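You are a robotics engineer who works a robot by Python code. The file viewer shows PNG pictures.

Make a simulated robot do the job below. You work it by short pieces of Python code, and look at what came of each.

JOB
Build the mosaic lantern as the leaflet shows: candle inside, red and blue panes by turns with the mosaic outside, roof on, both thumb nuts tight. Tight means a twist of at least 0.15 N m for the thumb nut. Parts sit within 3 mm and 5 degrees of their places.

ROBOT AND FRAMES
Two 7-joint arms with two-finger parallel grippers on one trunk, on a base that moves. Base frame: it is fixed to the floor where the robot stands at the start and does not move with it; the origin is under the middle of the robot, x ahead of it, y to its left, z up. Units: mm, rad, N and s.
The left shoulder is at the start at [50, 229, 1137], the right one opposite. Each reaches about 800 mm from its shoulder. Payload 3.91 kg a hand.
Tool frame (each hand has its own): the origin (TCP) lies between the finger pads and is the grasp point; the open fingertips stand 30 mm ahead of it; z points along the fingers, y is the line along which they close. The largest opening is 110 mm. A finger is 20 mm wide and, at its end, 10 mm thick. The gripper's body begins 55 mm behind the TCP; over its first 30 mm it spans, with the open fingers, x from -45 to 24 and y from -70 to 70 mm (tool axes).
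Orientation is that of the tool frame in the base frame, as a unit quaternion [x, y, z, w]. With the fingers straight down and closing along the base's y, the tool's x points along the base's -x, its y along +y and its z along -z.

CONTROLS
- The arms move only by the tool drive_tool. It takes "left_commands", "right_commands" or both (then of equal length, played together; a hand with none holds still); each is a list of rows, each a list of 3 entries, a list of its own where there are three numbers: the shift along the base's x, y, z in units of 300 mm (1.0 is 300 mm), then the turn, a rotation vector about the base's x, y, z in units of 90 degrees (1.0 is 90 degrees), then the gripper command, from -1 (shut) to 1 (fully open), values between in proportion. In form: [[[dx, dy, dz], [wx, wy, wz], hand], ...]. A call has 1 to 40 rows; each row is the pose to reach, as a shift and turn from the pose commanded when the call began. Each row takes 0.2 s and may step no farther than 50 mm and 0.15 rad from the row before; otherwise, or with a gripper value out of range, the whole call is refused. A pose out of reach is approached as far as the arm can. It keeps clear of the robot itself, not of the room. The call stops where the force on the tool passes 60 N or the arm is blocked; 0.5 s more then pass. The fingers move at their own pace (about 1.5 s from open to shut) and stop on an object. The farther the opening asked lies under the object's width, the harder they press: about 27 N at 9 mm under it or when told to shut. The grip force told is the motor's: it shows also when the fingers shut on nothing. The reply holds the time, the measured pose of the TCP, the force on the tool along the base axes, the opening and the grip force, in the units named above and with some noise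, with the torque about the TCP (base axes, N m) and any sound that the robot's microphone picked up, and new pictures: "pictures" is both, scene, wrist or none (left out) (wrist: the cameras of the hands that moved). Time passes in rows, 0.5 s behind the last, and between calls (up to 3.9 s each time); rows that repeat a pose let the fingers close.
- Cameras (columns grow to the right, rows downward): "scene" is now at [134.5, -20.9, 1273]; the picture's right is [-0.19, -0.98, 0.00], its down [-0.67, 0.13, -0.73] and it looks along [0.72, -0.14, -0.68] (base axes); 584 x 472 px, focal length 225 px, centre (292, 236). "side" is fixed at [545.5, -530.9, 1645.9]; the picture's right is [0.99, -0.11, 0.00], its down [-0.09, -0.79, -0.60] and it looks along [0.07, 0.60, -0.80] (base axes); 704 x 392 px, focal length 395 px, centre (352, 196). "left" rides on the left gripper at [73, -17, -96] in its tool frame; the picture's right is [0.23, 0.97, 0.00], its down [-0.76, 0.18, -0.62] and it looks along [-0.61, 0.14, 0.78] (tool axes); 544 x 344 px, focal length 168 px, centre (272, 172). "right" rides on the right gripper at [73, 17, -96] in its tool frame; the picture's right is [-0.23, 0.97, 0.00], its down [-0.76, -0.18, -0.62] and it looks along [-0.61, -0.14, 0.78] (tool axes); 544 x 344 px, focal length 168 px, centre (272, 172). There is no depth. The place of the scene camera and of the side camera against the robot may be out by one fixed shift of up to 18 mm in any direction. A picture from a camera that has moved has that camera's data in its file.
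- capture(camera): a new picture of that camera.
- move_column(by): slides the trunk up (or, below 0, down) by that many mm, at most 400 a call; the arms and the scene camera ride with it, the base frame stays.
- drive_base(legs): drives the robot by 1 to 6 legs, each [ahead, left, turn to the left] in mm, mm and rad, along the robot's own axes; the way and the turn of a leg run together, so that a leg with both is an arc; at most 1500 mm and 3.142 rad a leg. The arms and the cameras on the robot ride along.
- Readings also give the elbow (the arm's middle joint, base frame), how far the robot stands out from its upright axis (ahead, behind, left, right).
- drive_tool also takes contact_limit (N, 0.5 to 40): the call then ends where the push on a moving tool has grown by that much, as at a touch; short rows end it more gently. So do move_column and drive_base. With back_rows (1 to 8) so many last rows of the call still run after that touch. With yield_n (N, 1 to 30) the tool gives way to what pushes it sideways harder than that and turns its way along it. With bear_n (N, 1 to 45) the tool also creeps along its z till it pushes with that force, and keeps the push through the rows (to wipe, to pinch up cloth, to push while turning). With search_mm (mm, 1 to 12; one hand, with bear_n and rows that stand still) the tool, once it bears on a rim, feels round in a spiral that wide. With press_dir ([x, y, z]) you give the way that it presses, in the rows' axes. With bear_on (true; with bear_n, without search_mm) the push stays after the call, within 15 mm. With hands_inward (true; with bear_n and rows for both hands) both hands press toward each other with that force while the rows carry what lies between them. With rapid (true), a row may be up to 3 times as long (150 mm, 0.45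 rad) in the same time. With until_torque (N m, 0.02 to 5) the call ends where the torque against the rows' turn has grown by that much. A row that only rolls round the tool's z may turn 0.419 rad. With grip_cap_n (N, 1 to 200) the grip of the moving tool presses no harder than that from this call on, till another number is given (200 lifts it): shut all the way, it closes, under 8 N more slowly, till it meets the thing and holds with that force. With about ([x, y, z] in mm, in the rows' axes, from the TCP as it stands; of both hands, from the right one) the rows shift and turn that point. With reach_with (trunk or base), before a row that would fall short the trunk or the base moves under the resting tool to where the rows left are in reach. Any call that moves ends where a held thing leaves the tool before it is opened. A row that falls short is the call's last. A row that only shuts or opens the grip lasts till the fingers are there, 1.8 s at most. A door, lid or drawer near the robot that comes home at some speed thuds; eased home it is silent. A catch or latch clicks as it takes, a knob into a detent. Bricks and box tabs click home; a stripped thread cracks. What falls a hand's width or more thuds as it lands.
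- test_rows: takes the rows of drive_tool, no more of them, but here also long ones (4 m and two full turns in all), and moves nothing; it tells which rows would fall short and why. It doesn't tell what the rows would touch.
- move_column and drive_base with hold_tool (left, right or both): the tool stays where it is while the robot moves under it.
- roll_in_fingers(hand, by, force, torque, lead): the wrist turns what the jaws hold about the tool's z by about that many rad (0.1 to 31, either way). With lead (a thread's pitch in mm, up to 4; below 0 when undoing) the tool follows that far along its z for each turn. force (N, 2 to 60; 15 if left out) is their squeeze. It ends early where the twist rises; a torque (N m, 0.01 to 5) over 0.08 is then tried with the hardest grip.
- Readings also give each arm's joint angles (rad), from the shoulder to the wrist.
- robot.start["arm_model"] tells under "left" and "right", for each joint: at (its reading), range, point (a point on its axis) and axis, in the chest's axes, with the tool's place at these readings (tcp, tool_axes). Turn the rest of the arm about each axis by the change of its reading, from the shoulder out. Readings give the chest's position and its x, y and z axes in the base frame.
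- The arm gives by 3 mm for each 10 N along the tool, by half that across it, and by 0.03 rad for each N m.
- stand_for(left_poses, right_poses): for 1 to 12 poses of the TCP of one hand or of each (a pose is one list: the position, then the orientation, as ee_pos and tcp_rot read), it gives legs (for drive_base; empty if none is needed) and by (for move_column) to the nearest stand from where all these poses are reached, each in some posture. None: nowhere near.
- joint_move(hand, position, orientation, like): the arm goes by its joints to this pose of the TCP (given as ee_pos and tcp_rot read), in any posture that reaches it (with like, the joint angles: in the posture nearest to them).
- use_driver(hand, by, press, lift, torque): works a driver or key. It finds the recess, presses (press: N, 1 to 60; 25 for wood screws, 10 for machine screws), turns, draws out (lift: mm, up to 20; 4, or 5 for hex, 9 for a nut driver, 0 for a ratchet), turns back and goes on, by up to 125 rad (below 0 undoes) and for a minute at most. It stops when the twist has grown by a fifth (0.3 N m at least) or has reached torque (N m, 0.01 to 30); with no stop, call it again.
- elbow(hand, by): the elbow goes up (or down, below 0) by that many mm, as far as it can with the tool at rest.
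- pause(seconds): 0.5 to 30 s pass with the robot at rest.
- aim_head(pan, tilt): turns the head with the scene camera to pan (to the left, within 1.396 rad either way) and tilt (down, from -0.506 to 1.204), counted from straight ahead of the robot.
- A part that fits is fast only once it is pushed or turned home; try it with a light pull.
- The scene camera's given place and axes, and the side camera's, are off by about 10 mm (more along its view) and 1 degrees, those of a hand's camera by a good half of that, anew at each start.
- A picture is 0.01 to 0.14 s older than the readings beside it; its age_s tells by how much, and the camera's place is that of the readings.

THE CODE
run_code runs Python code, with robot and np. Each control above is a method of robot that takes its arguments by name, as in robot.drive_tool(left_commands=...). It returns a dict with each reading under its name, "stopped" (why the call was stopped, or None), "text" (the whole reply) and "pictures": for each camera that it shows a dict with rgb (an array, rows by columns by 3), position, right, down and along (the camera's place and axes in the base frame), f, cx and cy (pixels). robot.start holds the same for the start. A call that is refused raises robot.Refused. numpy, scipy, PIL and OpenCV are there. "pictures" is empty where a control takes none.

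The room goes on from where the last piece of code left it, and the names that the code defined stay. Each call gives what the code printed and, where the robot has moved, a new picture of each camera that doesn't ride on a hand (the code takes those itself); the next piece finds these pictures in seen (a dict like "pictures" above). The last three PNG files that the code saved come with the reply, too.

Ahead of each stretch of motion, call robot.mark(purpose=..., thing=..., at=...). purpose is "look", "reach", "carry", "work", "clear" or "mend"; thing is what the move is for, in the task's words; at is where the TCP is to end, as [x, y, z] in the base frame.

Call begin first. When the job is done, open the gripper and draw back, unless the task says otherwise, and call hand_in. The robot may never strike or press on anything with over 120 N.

Request:
begin()

```text
The code runs in /workdir/runs/start0.
t: 0.0
left_ee_pos: [311.2, 163.1, 1128.9]
left_tcp_rot: [0.0, 1.0, 0.0, -0.001]
left_wrist_force: [0.0, -1.0, -0.8]
left_wrist_torque: [-0.03, -0.03, 0.0]
left_width: 110.0
left_grip_force: 0.1
left_joint angles: [2.079, 0.841, -1.463, 2.149, 2.133, -1.777, 1.388]
left_elbow: [243.4, 449.6, 1245.6]
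right_ee_pos: [318.6, -149.8, 1114.3]
right_tcp_rot: [0.0, 1.0, 0.0, 0.0]
right_wrist_force: [0.0, 0.0, 0.2]
right_wrist_torque: [-0.03, 0.03, -0.01]
right_width: 110.0
right_grip_force: 0.1
right_joint angles: [1.773, 0.75, -1.175, 2.149, -1.134, 1.92, -1.635]
right_elbow: [284.4, -428.1, 1192.0]
trunk travel left (down, up): [-357.0, 146.0]
robot x, y, heading: [-0.9, -0.4, 0.001]
stands out: [364.0, 295.0, 508.0, 495.0]
chest position: [-0.1, -1.0, 1137.3]
chest axes: [[1.0, 0.0, 0.0], [0.0, 1.0, 0.0], [0.0, 0.0, 1.0]]
head pan, tilt: [-0.195, 0.749]
at 0 s; pictures: scene, side
```

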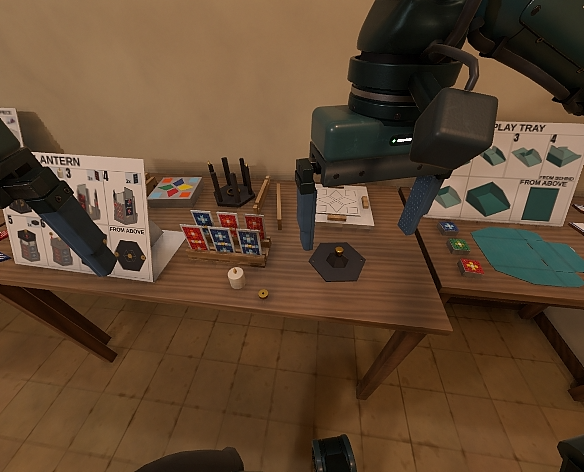

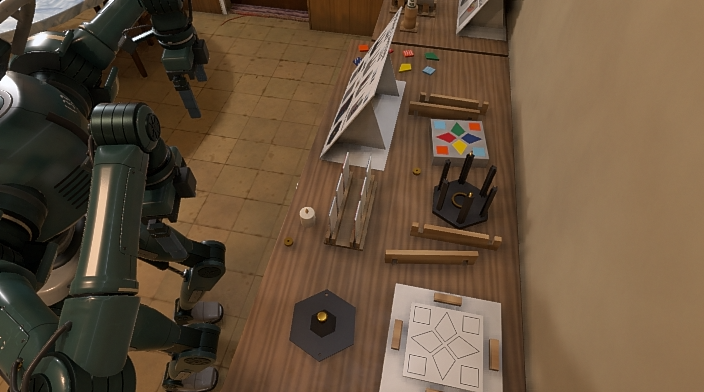

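```python
from PIL import Image
import cv2
print(robot.start.keys())
print(robot.start['arm_model'])
def save(p, name, box=None, s=3):
    im = Image.fromarray(np.asarray(p['rgb']).astype(np.uint8))
    if box: im = im.crop(box)
    im = im.resize((int(im.width*s), int(im.height*s)), Image.LANCZOS)
    im.save(name)
P0 = robot.start['pictures']
for k,v in P0.items(): print(k, {a:b for a,b in v.items() if a!='rgb'})
save(P0['scene'],'a.png',(0,130,200,300),6)
L0=robot.capture(camera='left'); R0=robot.capture(camera='right')
print(L0.keys())
save(L0['pictures']['left'],'b.png',None,2)
save(R0['pictures']['right'],'c.png',None,2)
```

```text
dict_keys(['stopped', 'text', 't', 'left_ee_pos', 'left_tcp_rot', 'left_wrist_force', 'left_wrist_torque', 'left_width', 'left_grip_force', 'left_joint angles', 'left_elbow', 'right_ee_pos', 'right_tcp_rot', 'right_wrist_force', 'right_wrist_torque', 'right_width', 'right_grip_force', 'right_joint angles', 'right_elbow', 'trunk travel left (down, up)', 'robot x, y, heading', 'stands out', 'chest position', 'chest axes', 'head pan, tilt', 'pictures', 'arm_model'])
{'left': {'at': [2.07904, 0.8409, -1.46206, 2.14937, 2.13262, -1.77657, 1.38754], 'range': [[-1.15192, 2.96706], [-0.40143, 2.56563], [-2.56563, 2.56563], [0.03491, 2.51327], [-2.86234, 2.86234], [-2.00713, 2.00713], [-3.00197, 3.00197]], 'point': [[50.0, 164.6, 0.0], [50.0, 229.0, 0.0], [104.2, 298.3, 30.2], [242.5, 446.8, 109.7], [275.9, 359.6, 139.7], [312.5, 163.3, 181.3], [312.4, 163.3, 126.3]], 'axis': [[0.0, -1.0, 0.0], [-0.4867, 0.0, 0.8736], [-0.5825, -0.7453, -0.3245], [0.5545, -0.0724, -0.8291], [-0.1792, 0.9625, -0.2039], [-0.9831, -0.1828, 0.001], [0.0011, -0.0003, 1.0]], 'slides': [False, False, False, False, False, False, False], 'tcp': [312.3, 163.3, -8.7], 'tool_axes':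 [[-1.0, -0.0006, 0.0011], [-0.0006, 1.0, 0.0003], [-0.0011, 0.0003, -1.0]]}, 'right': {'at': [1.77256, 0.75102, -1.17513, 2.14833, -1.13377, 1.91986, -1.63572], 'range': [[-1.15192, 2.96706], [-0.40143, 2.56563], [-2.56563, 2.56563], [0.03491, 2.51327], [-2.86234, 2.86234], [-2.00713, 2.00713], [-3.00197, 3.00197]], 'point': [[50.0, -164.6, 0.0], [50.0, -229.0, 0.0], [116.6, -292.5, 13.6], [282.8, -427.0, 55.5], [306.6, -341.1, 96.3], [319.0, -149.8, 166.1], [319.0, -149.8, 111.1]], 'axis': [[0.0, -1.0, 0.0], [0.2004, 0.0, -0.9797], [0.7162, -0.6823, 0.1465], [-0.4426, -0.2817, 0.8513], [0.0611, 0.9377, 0.3421], [-0.9979, 0.065, 0.0], [0.0, 0.0, -1.0]], 'slides': [False, False, False, False, False, False, False], 'tcp': [319.0, -149.8, -23.9], 'tool_axes': [[-1.0, 0.0001, 0.0], [0.0001, 1.0, 0.0], [0.0, 0.0, -1.0]]}}
scene {'position': array([ 134.5,  -20.9, 1273. ]), 'right': array([-0.1949, -0.9808,  0.    ]), 'down': array([-0.6674,  0.1326, -0.7328]), 'along': array([ 0.7187, -0.1428, -0.6804]), 'f': 225.4, 'cx': 292.0, 'cy': 236.0, 'age_s': 0.018}
right {'position': array([ 245.8, -132.5, 1208.3]), 'right': array([0.2285, 0.9735, 0.0013]), 'down': array([ 0.7607, -0.1793,  0.6239]), 'along': array([ 0.6076, -0.1416, -0.7816]), 'f': 167.7, 'cx': 272.0, 'cy': 172.0, 'age_s': 0.037}
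left {'position': array([ 239.9,  145.5, 1224. ]), 'right': array([-0.2281,  0.9736,  0.001 ]), 'down': array([0.7626, 0.1779, 0.6219]), 'along': array([ 0.6054,  0.1425, -0.7831]), 'f': 167.7, 'cx': 272.0, 'cy': 172.0, 'age_s': 0.048}
side {'position': array([ 545.5, -530.9, 1645.9]), 'right': array([ 0.9935, -0.1142,  0.    ]), 'down': array([-0.0912, -0.7937, -0.6015]), 'along': array([ 0.0687,  0.5975, -0.7989]), 'f': 395.0, 'cx': 352.0, 'cy': 196.0, 'age_s': 0.036}
dict_keys(['stopped', 'text', 'taken', 'pictures'])
at 0 s; pictures: a.png, b.png, c.png
```

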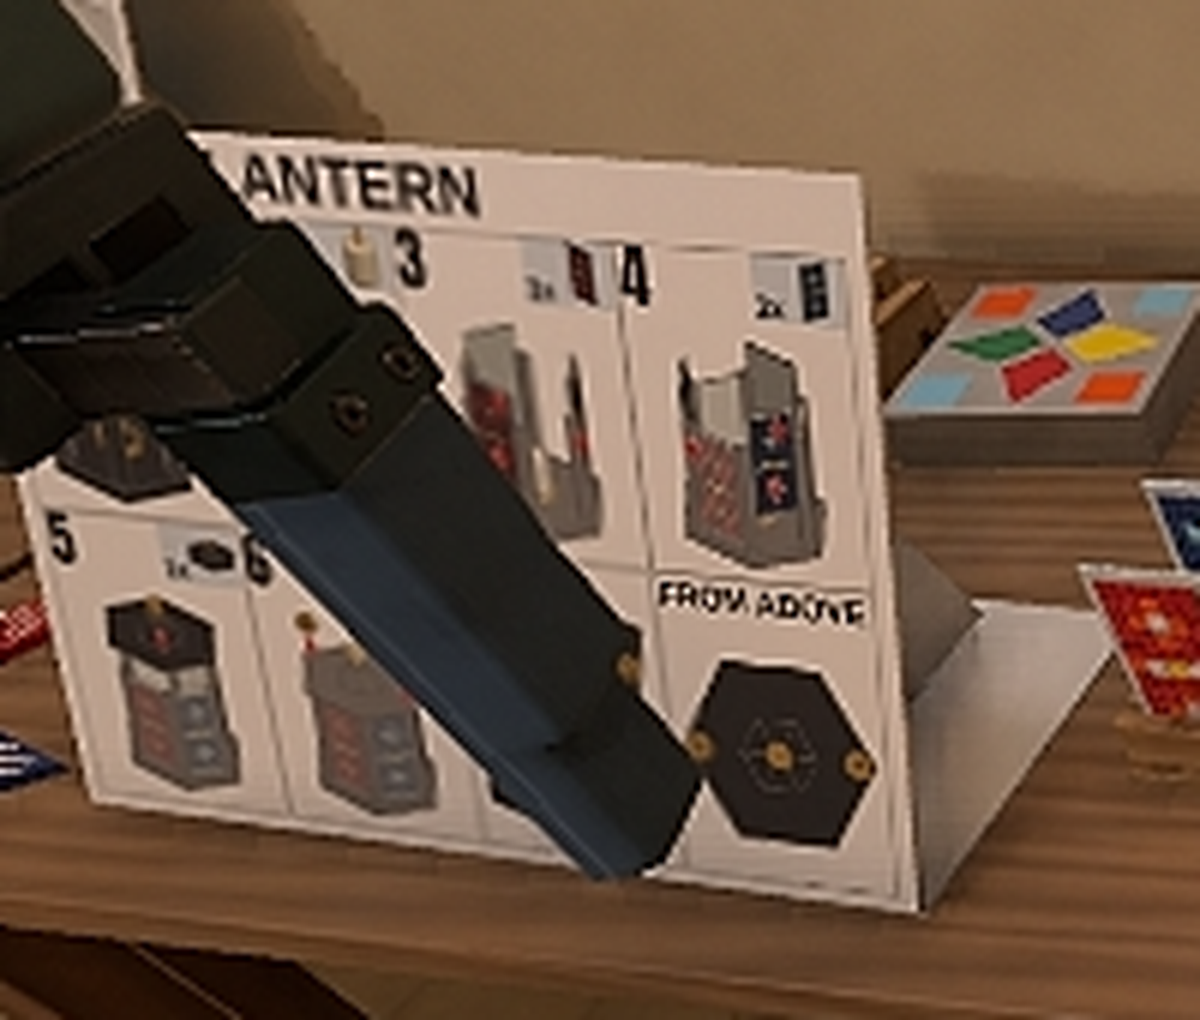

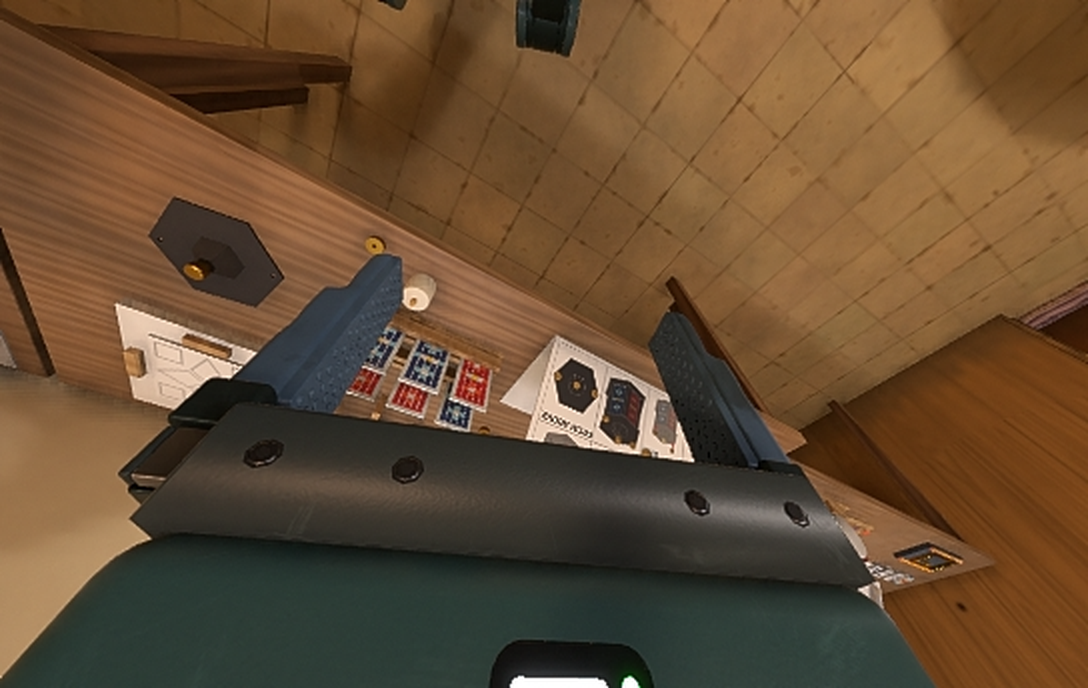

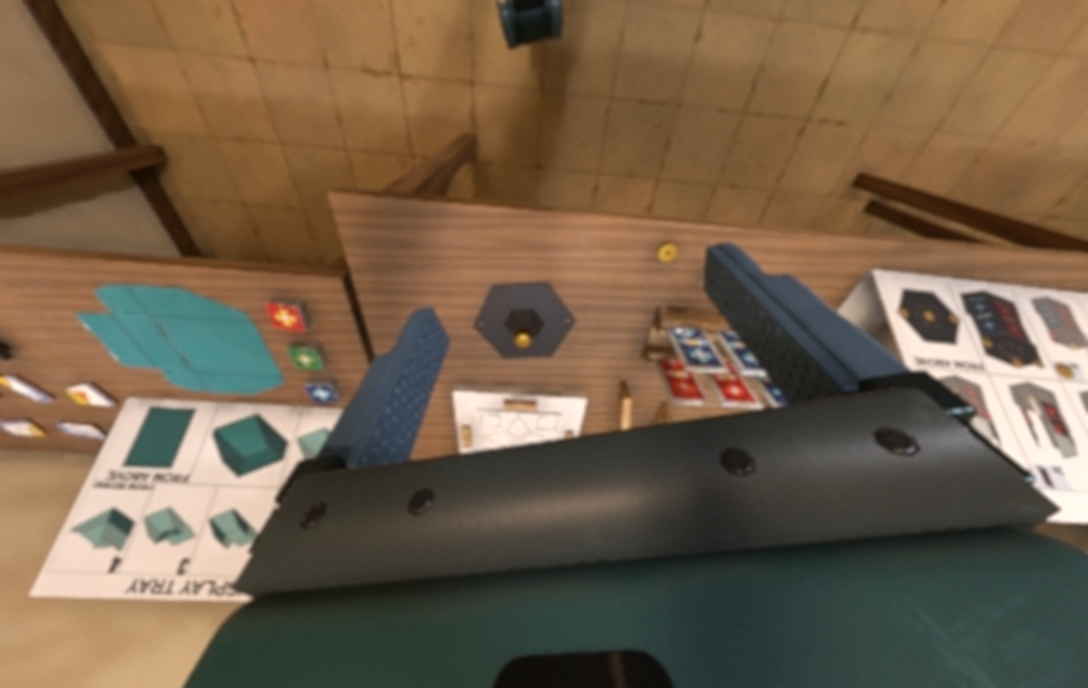

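```python
def avg(cam, n=6):
    ps=[robot.capture(camera=cam)['pictures'][cam] for i in range(n)]
    p=dict(ps[-1]); p['rgb']=np.mean([q['rgb'].astype(float) for q in ps],0).round().astype(np.uint8)
    for k in ['position','right','down','along']:
        p[k]=np.mean([q[k] for q in ps],0)
    return p
from PIL import ImageDraw
def zoom(p,name,box,s=6,grid=10,gamma=1.0,pts=None):
    a=np.asarray(p['rgb']).astype(float)/255
    a=(a**gamma*255).astype(np.uint8)
    im=Image.fromarray(a).crop(box)
    im=im.resize((int(im.width*s),int(im.height*s)),Image.BICUBIC)
    d=ImageDraw.Draw(im)
    if grid:
        for x in range((box[0]//grid+1)*grid,box[2],grid):
            X=(x-box[0])*s; d.line([(X,0),(X,8)],fill=(0,255,0)); d.text((X+2,8),str(x),fill=(0,255,0))
        for y in range((box[1]//grid+1)*grid,box[3],grid):
            Y=(y-box[1])*s; d.line([(0,Y),(8,Y)],fill=(0,255,0)); d.text((10,Y-4),str(y),fill=(0,255,0))
    if pts is not None:
        for u,v in pts:
            X=(u-box[0])*s; Y=(v-box[1])*s
            d.ellipse([X-2,Y-2,X+2,Y+2],outline=(0,255,255))
    im.save(name)
S0=avg('scene'); D0=avg('side')
zoom(S0,'a.png',(165,145,295,310),7,gamma=0.7)
zoom(D0,'b.png',(400,135,520,245),9,gamma=0.6)
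zoom(D0,'c.png',(270,140,400,270),8,gamma=0.8)
```

```text
at 0 s; pictures: a.png, b.png, c.png
```

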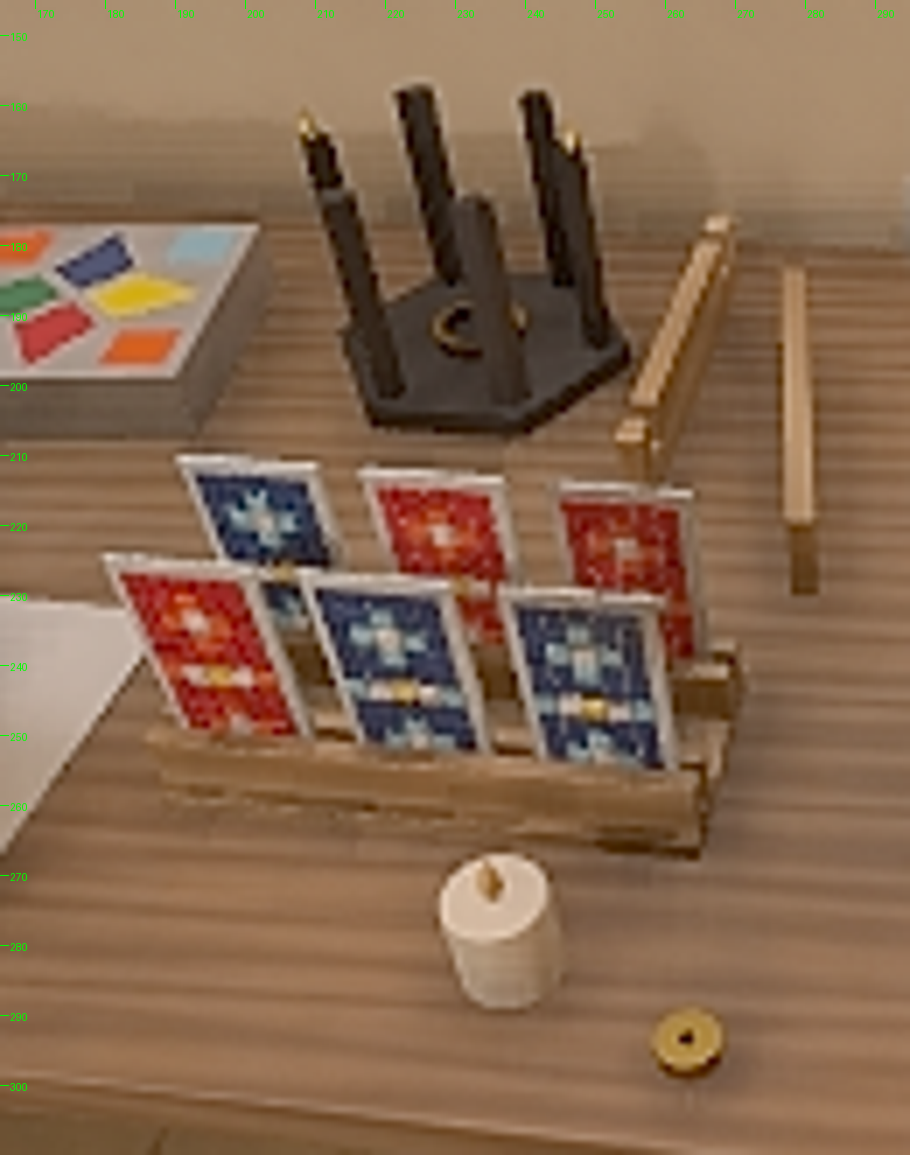

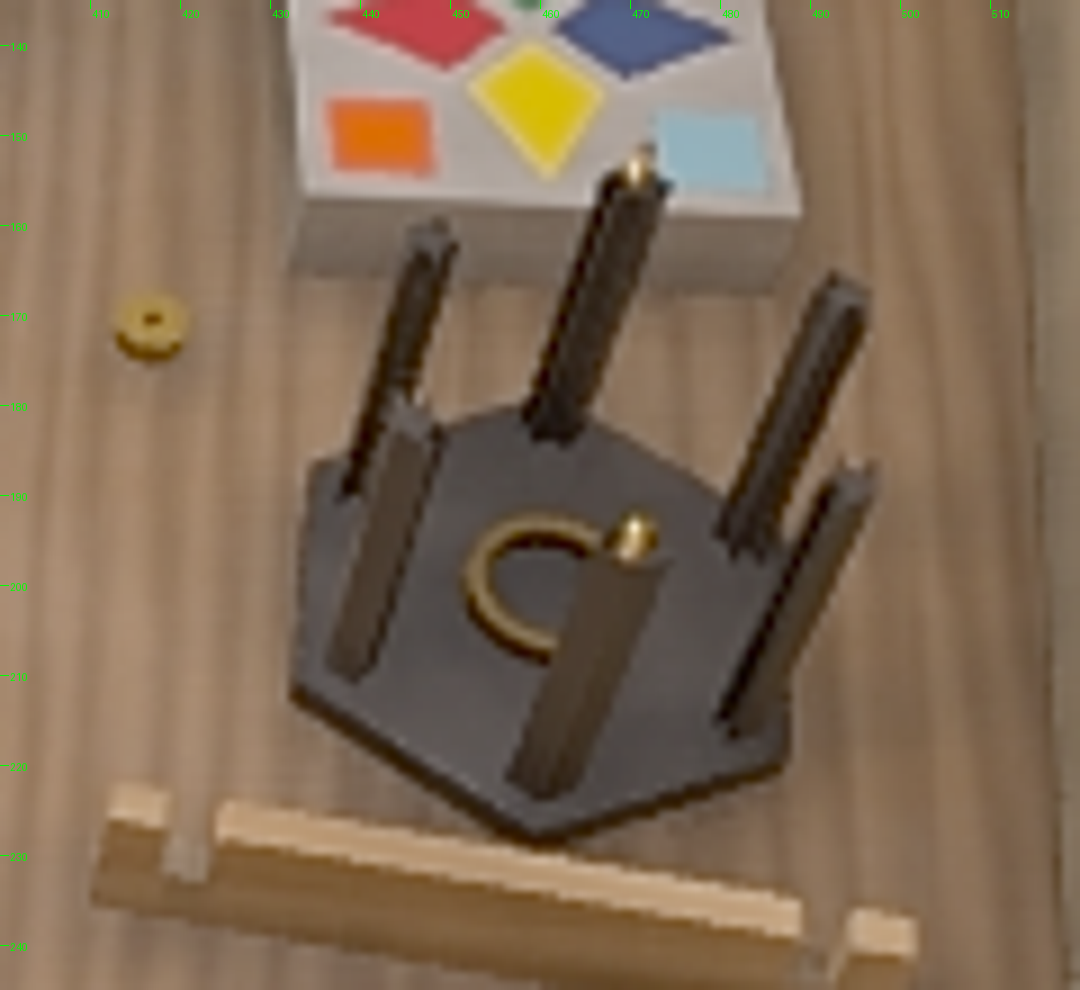

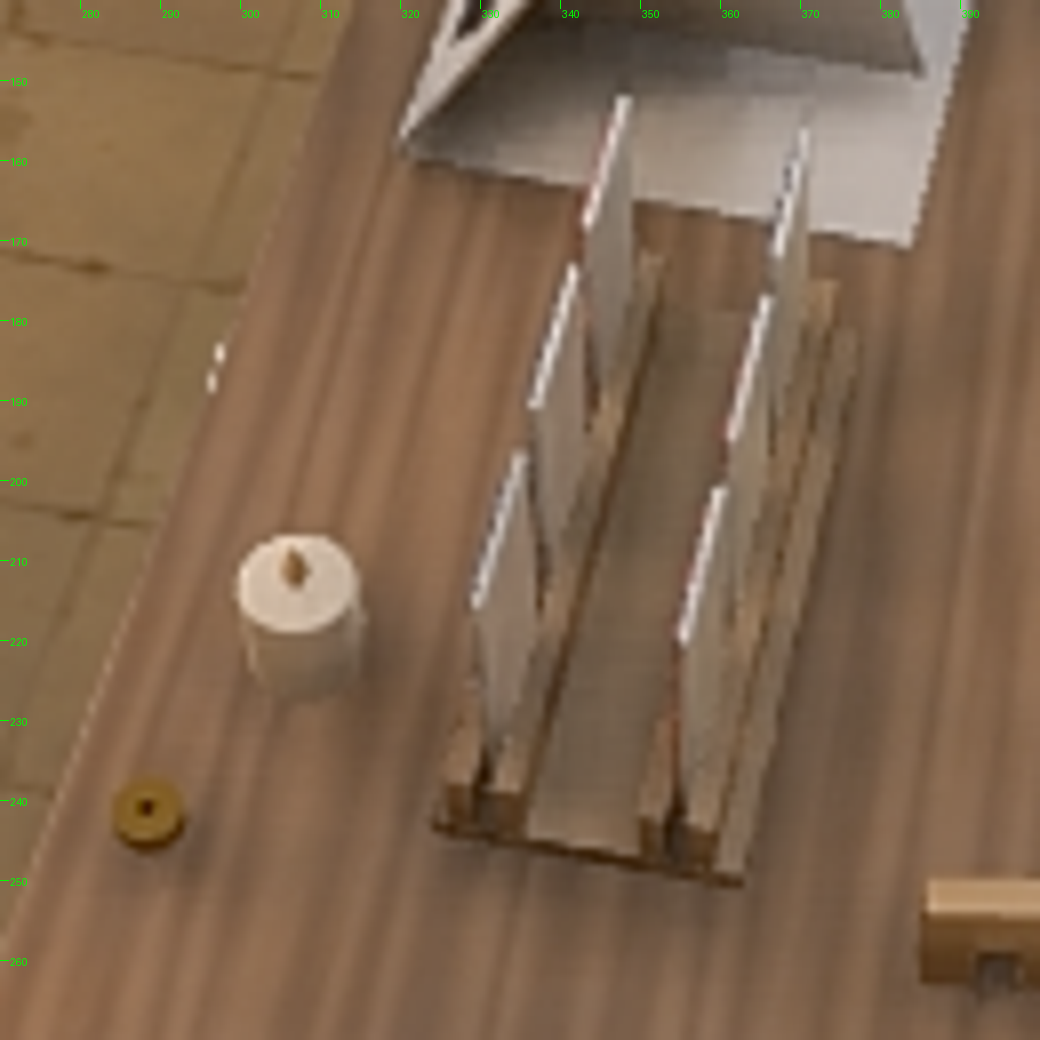

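```python
np.set_printoptions(precision=2,suppress=True,linewidth=160)
def ray(p,u,v):
    d=np.array(p['along'])+np.array(p['right'])*(u-p['cx'])/p['f']+np.array(p['down'])*(v-p['cy'])/p['f']
    return np.array(p['position'],float), d/np.linalg.norm(d)
def tri(obs):
    A=np.zeros((3,3));b=np.zeros(3)
    rs=[ray(p,u,v) for p,u,v in obs]
    for o,d in rs:
        M=np.eye(3)-np.outer(d,d);A+=M;b+=M@o
    x=np.linalg.solve(A,b)
    return x,np.array([np.linalg.norm(np.cross(x-o,d)) for o,d in rs])
def onz(p,u,v,z):
    o,d=ray(p,u,v);return o+d*(z-o[2])/d[2]
def proj(p,X):
    X=np.asarray(X,float)-np.array(p['position'])
    z=X@np.array(p['along'])
    return np.stack([p['cx']+p['f']*(X@np.array(p['right']))/z,p['cy']+p['f']*(X@np.array(p['down']))/z],-1)
L0=avg('left');R0=avg('right')
print('nut1',tri([(S0,263.1,293.3),(D0,288.4,240.9)]),tri([(L0,187.5,122),(R0,333.5,126)]))
print('candle',tri([(S0,235.7,272.9),(D0,307.3,212.9)]))
print('studA',tri([(S0,208.6,161),(D0,471.1,151.9)]))
print('studB',tri([(S0,246.6,163.6),(D0,470.8,192.8)]))
print('ring',tri([(S0,165+480/7,145+327/7),(D0,400+545/9,135+585/9)]))
sc=[(105,556),(255,567),(300,570),(452,583),(500,588),(662,599),(178,458),(316,466),(360,469),(503,478),(548,483),(692,494)]
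sd=[(625,97),(590,222),(573,265),(537,407),(520,455),(478,605),(805,128),(780,255),(767,297),(732,440),(719,487),(684,641)]
for a,b in zip(sc,sd): print(tri([(S0,165+a[0]/7,145+a[1]/7),(D0,270+b[0]/8,140+b[1]/8)]))
print('knob',tri([(S0,339,249),(D0,322,317)]),tri([(L0,97,135.5),(R0,261.5,170)]))
zoom(L0,'a.png',(60,85,260,225),6,gamma=0.8)
zoom(L0,'b.png',(245,160,355,235),10,gamma=0.8)
zoom(D0,'c.png',(280,280,370,370),10,gamma=0.7)
```

```text
nut1 (array([447.44, -13.8 , 797.15]), array([2.75, 2.75])) (array([446.2 , -23.27, 815.74]), array([1.24, 1.24]))
candle (array([499.48,  45.76, 825.85]), array([3.13, 3.13]))
studA (array([917.73, 111.92, 931.49]), array([5.01, 5.01]))
studB (array([879.35, -13.7 , 929.78]), array([2.99, 2.99]))
ring (array([899.39,  49.33, 814.56]), array([3.37, 3.37]))
(array([616.44, 168.49, 905.43]), array([3.56, 3.56]))
(array([599.77, 115.49, 905.91]), array([2.8, 2.8]))
(array([593.  ,  98.67, 906.88]), array([3.44, 3.44]))
(array([577.19,  46.02, 905.38]), array([3.36, 3.36]))
(array([570.78,  29.15, 905.41]), array([3.67, 3.67]))
(array([553.78, -25.17, 906.8 ]), array([2.14, 2.14]))
(array([672.21, 149.58, 905.38]), array([4.32, 4.32]))
(array([657.01,  97.25, 905.37]), array([3.88, 3.88]))
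(array([650.69,  80.35, 906.13]), array([3.85, 3.85]))
(array([633.13,  26.57, 906.98]), array([3.82, 3.82]))
(array([627.21,  10.04, 906.67]), array([3.69, 3.69]))
(array([610.67, -42.5 , 906.43]), array([3.2, 3.2]))
knob (array([ 519.08, -228.77,  835.11]), array([3.4, 3.4])) (array([ 512.55, -223.53,  850.96]), array([1.76, 1.76]))
at 0 s; pictures: a.png, b.png, c.png
```

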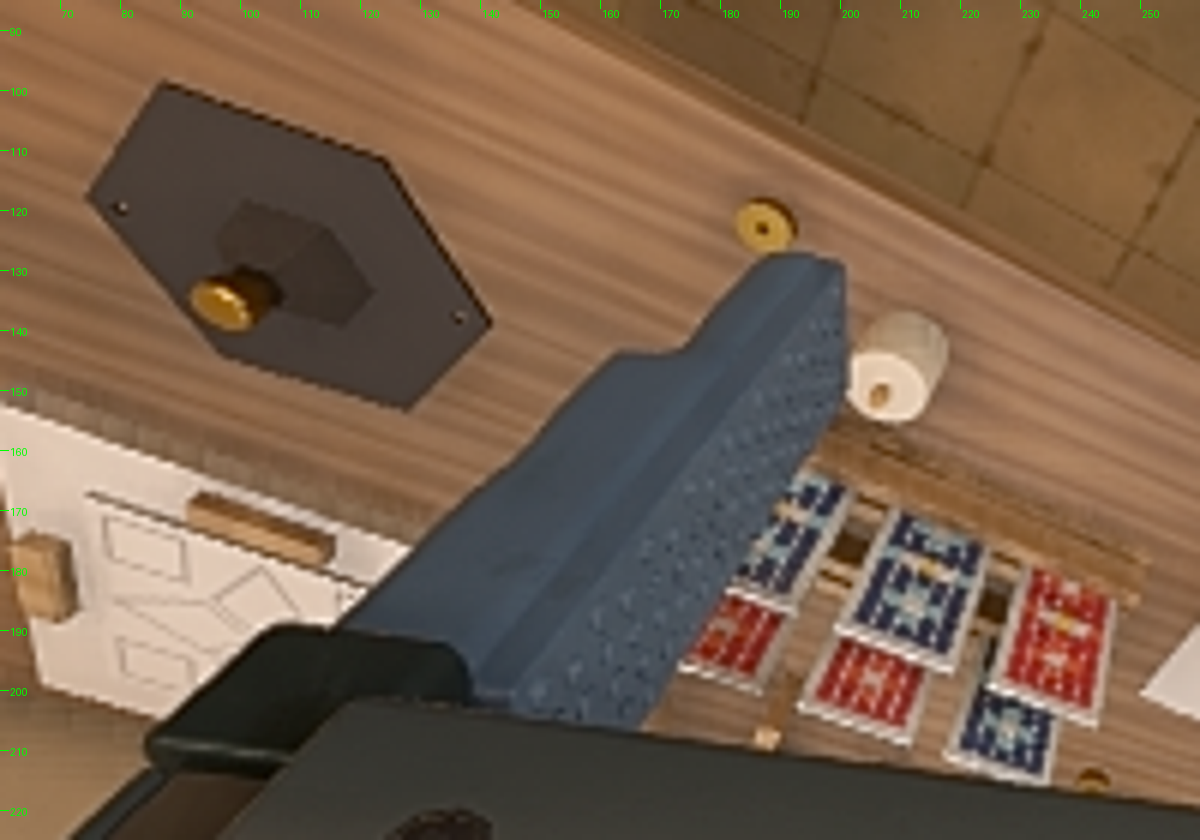

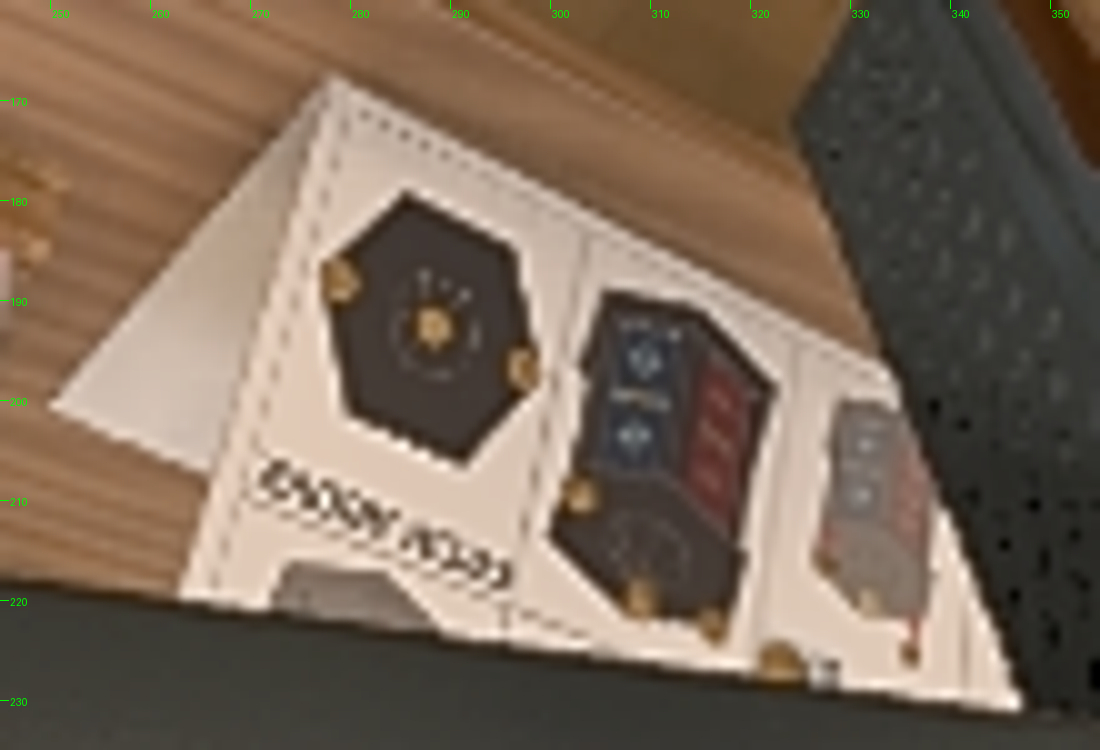

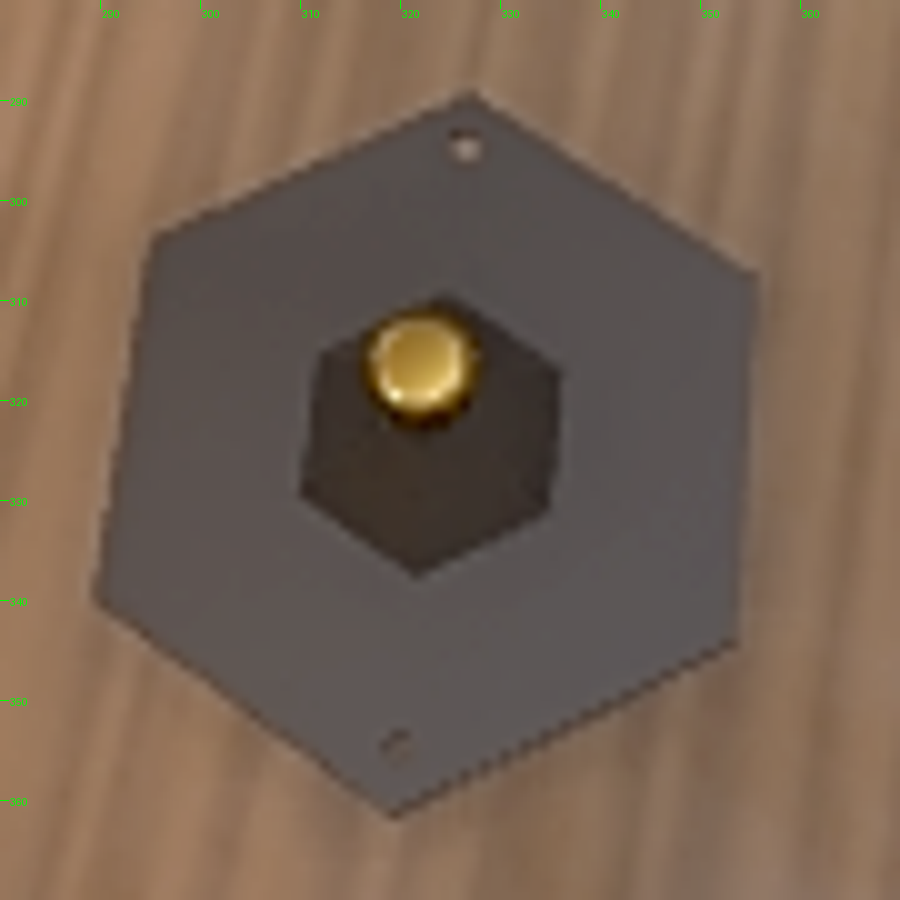

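```python
from scipy.spatial.transform import Rotation as Rot
print('edge side',onz(D0,270,257,790),onz(D0,314,140,790),onz(D0,222,391,790))
print('edge scene',onz(S0,452,332,800),onz(S0,165,299,800),onz(S0,0,279,800))
print('back',onz(D0,514,150,790),onz(D0,526,380,790))
print('wheels',onz(D0,222,312,60),onz(D0,218,378,60),onz(S0,335,437,400),onz(S0,335,437,300))
print('knee',tri([(S0,331,437),(L0,273,27)]),tri([(L0,273,27),(R0,267,22)]),tri([(S0,331,437),(D0,222,270)]))
print('legs',onz(S0,361,398,0),onz(S0,110,360,0))
print('nut2',onz(D0,417,170.3,798))
print('leaflet',tri([(S0,153.5,282),(D0,320,158)]),tri([(S0,143,159),(D0,378,64)]),onz(S0,15,263,790))
def quat(yaw,tilt=None):
    # tool down; tool x points along heading yaw (rad) in base frame
    x=np.array([np.cos(yaw),np.sin(yaw),0]);z=np.array([0,0,-1.]);y=np.cross(z,x)
    return Rot.from_matrix(np.c_[x,y,z]).as_quat()
C=np.array([895,45,0.])
poses=[]
for k in range(6):
    a=np.radians(-17+60*k)
    for z in (1030,925):
        poses.append(list(C+[55*np.cos(a),55*np.sin(a),z])+list(quat(a+np.pi/2)))
print(robot.stand_for(left_poses=poses))
zoom(D0,'a.png',(0,0,352,392),3,grid=50,gamma=0.6)
```

```text
edge side [399.97 -52.33 790.  ] [528.77 333.86 790.  ] [ 308.61 -340.9   790.  ]
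edge scene [ 275.61 -393.84  800.  ] [477.53 217.89 800.  ] [621.15 644.08 800.  ]
back [1117.13  224.29  790.  ] [ 913.42 -390.14  790.  ]
wheels [ 82.09 122.61  60.  ] [  88.09 -132.18   60.  ] [ 191.03 -159.43  400.  ] [ 197.5 -175.3  300. ]
knee (array([ 183.36,   90.19, 1640.85]), array([93.38, 93.38])) (array([ 377.52,   22.22, 3873.06]), array([136.95, 136.95])) (array([220.5 , -71.97, 735.57]), array([56.74, 56.74]))
legs [ 323.66 -387.63    0.  ] [732.4  827.46   0.  ]
nut2 [811.24 172.57 798.  ]
leaflet (array([542.49, 261.11, 789.15]), array([1.71, 1.71])) (array([ 693.13,  233.64, 1075.24]), array([29.77, 29.77])) [686.72 657.16 790.  ]
{'stopped': None, 'text': 'legs: [[225.0, 75.0, 0.0], [0.0, 0.0, -1.571]]\nby: 0.0', 'legs': [[225.0, 75.0, 0.0], [0.0, 0.0, -1.571]], 'by': 0.0, 'pictures': {}}
at 0 s; pictures: scene, side, a.png
```

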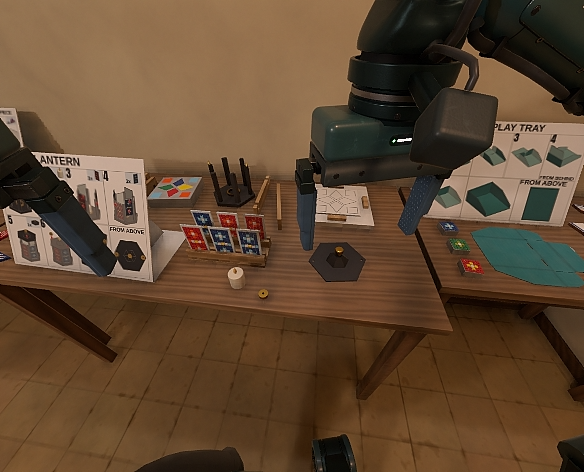

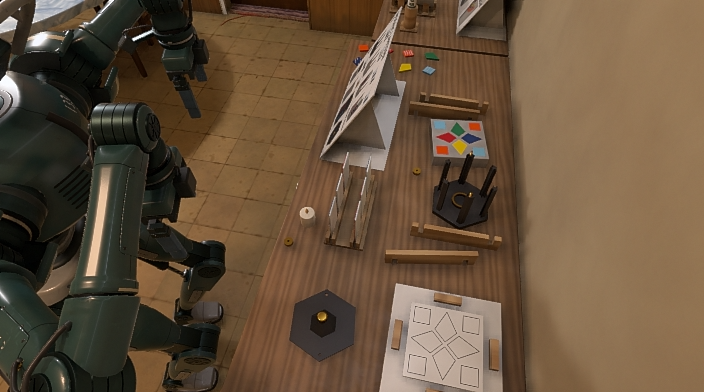

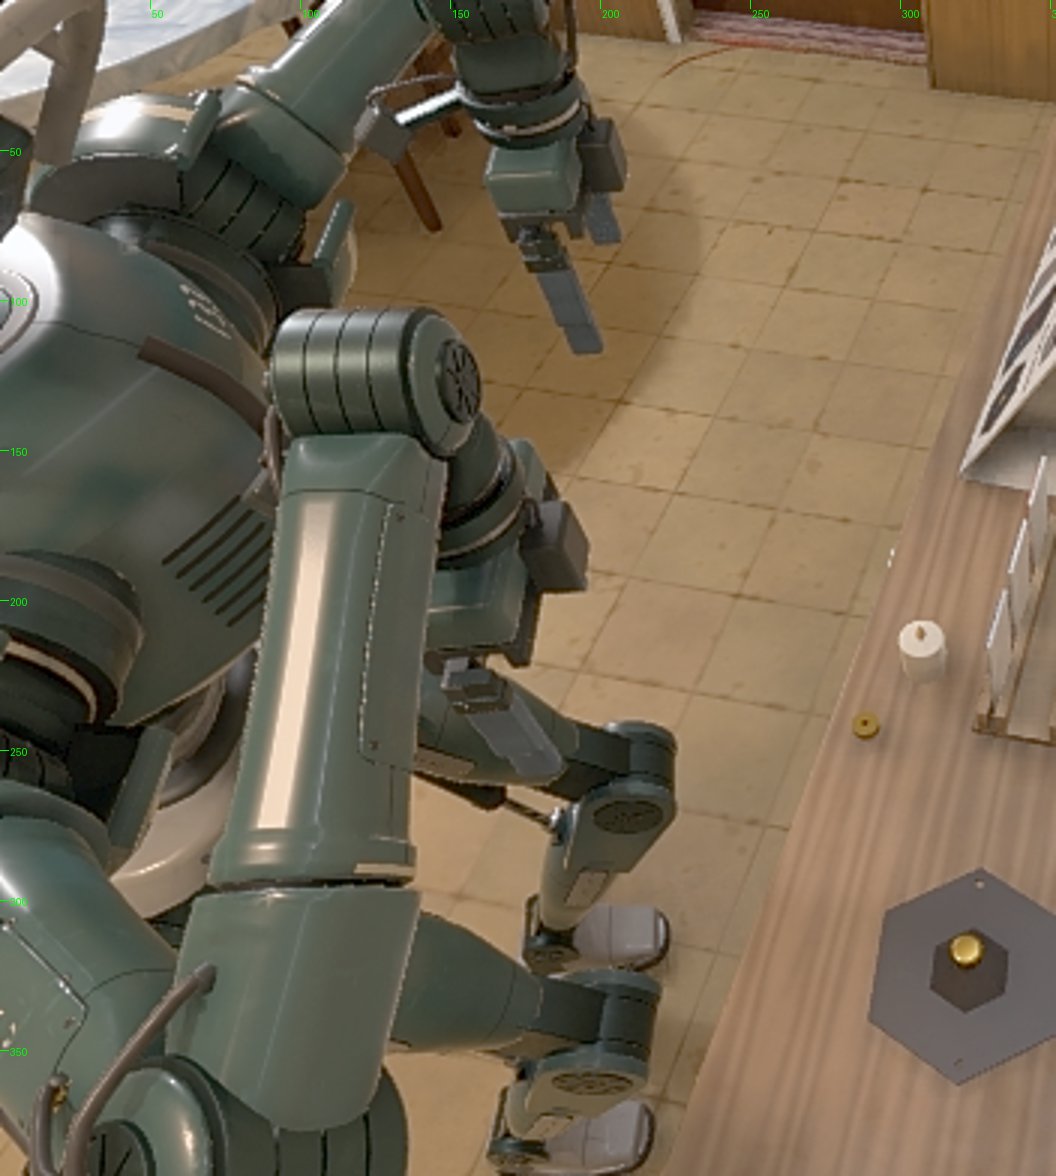

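```python
AM=robot.start['arm_model']
def fk(hand,q):
    m=AM[hand];R=np.eye(3);t=np.zeros(3);pts=[]
    for i in range(7):
        p=np.array(m['point'][i]);a=np.array(m['axis'][i]);a=a/np.linalg.norm(a)
        pts.append(R@p+t)
        Ri=Rot.from_rotvec(a*(q[i]-m['at'][i])).as_matrix()
        t=R@(p-Ri@p)+t;R=R@Ri
    return R@np.array(m['tcp'])+t,R@np.array(m['tool_axes']).T,np.array(pts)
for h in ['left','right']:
    q=np.array(AM[h]['at']);q[3]=0.035
    p,R,pts=fk(h,q);print(np.linalg.norm(pts[5]-pts[1]))
pts=[]
for z in (700,800,900):
    for a in np.linspace(-np.pi,np.pi,37):
        pts.append([150*np.cos(a),150*np.sin(a),z])
zoom(D0,'a.png',(0,150,260,392),4,grid=50,gamma=0.6,pts=proj(D0,pts))
zoom(D0,'b.png',(300,0,520,180),5,grid=20,gamma=0.9)
for z in (700,800,900): print(z,onz(D0,72,285,z),onz(D0,84,235,z),onz(D0,58,305,z))
print('leaflet top-left', onz(D0,402,7,1080), onz(S0,143,159,1080),onz(S0,143,159,1050))
```

```text
610.6464281468385
610.5445931675496
700 [-118.66  -25.15  700.  ] [-131.59  126.62  700.  ] [-136.74  -76.54  700.  ]
800 [-48.44 -78.62 800.  ] [-60.01  57.11 800.  ] [ -64.61 -124.57  800.  ]
900 [  21.77 -132.08  900.  ] [ 11.57 -12.41 900.  ] [   7.51 -172.61  900.  ]
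leaflet top-left [ 809.13  535.16 1080.  ] [ 617.17  185.65 1080.  ] [ 692.19  217.76 1050.  ]
at 0 s; pictures: a.png, b.png
```

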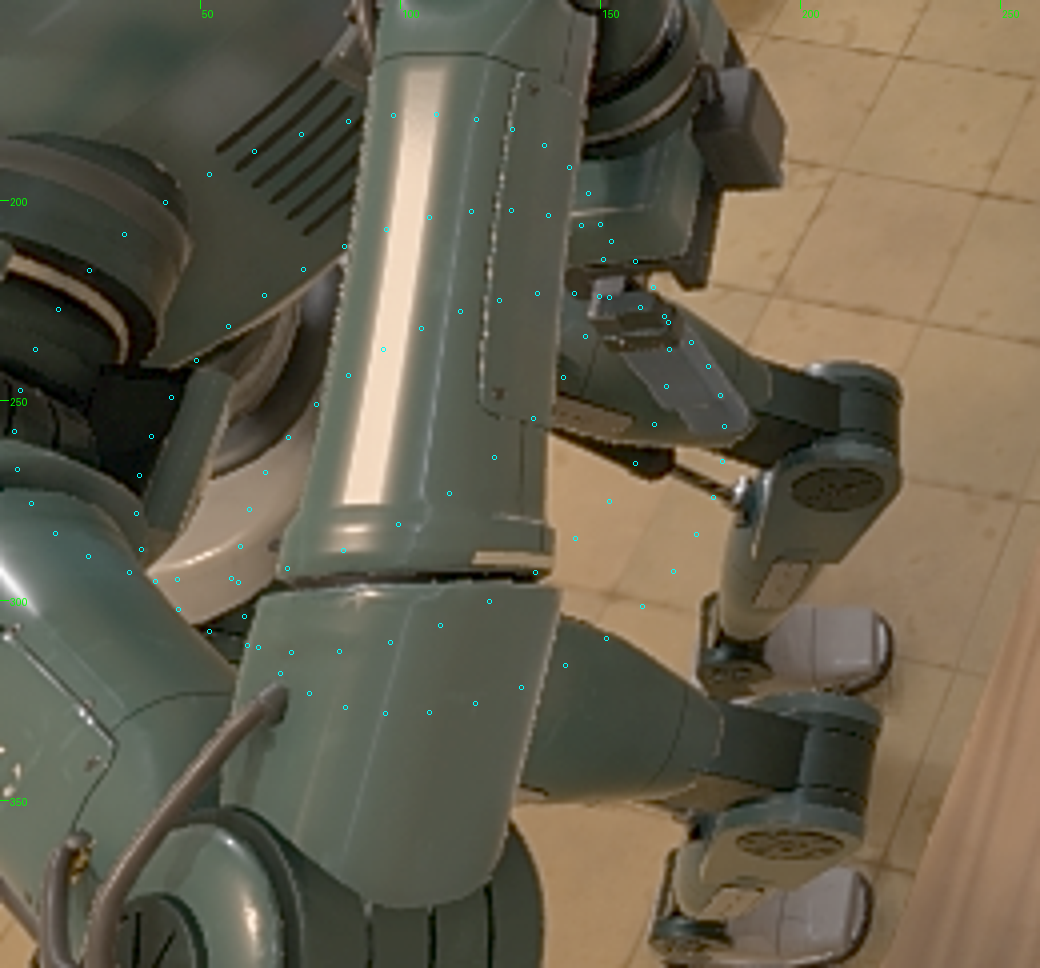

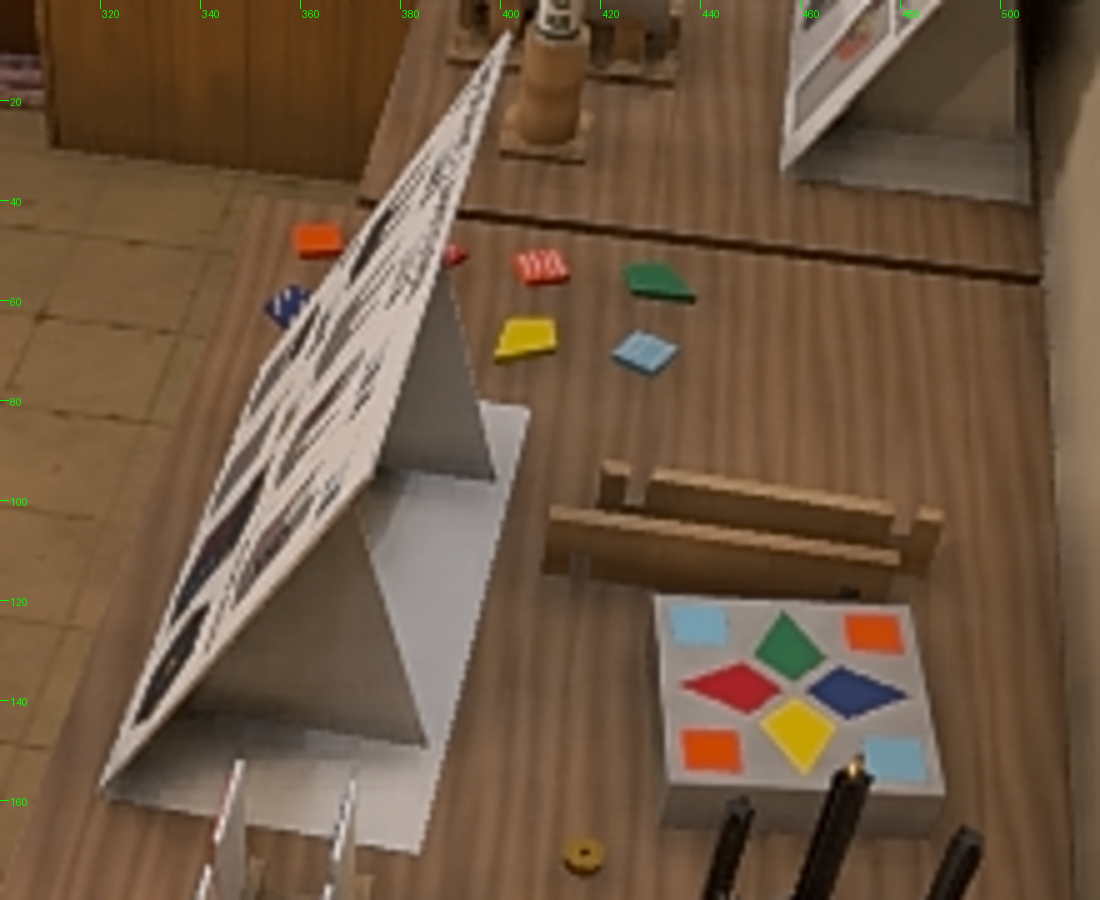

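```python
cs=[robot.capture(camera='left') for i in range(5)]
print(cs[0]['text'],cs[0]['taken'])
for c in cs: p=c['pictures']['left'];print(p['position'],np.round(p['along']*1000,1),p['age_s'])
a=np.array([c['pictures']['left']['rgb'] for c in cs]).astype(float);print(a.std(0).mean())
print('leaflet top right',tri([(S0,143,159),(D0,375,95)]))
zoom(L0,'a.png',(170,105,240,175),14,gamma=0.8)
zoom(L0,'b.png',(305,135,415,245),9,gamma=0.55)
print(robot.test_rows(left_commands=[[[188/300,-120/300,-130/300],[0,0,0],0.1],[[188/300,-120/300,-270/300],[0,0,0],0.1]])['text'])
```

```text
taken 
[ 239.9  145.5 1224. ] [ 605.4  142.5 -783.1] 0.048
[ 239.9  145.5 1224. ] [ 605.4  142.5 -783.1] 0.048
[ 239.9  145.5 1224. ] [ 605.4  142.5 -783.1] 0.048
[ 239.9  145.5 1224. ] [ 605.4  142.5 -783.1] 0.048
[ 239.9  145.5 1224. ] [ 605.4  142.5 -783.1] 0.048
5.442040422810663
leaflet top right (array([ 685.35,  211.8 , 1048.75]), array([4.99, 4.99]))
every row is in reach
at 0 s; pictures: scene, side, a.png, b.png
```

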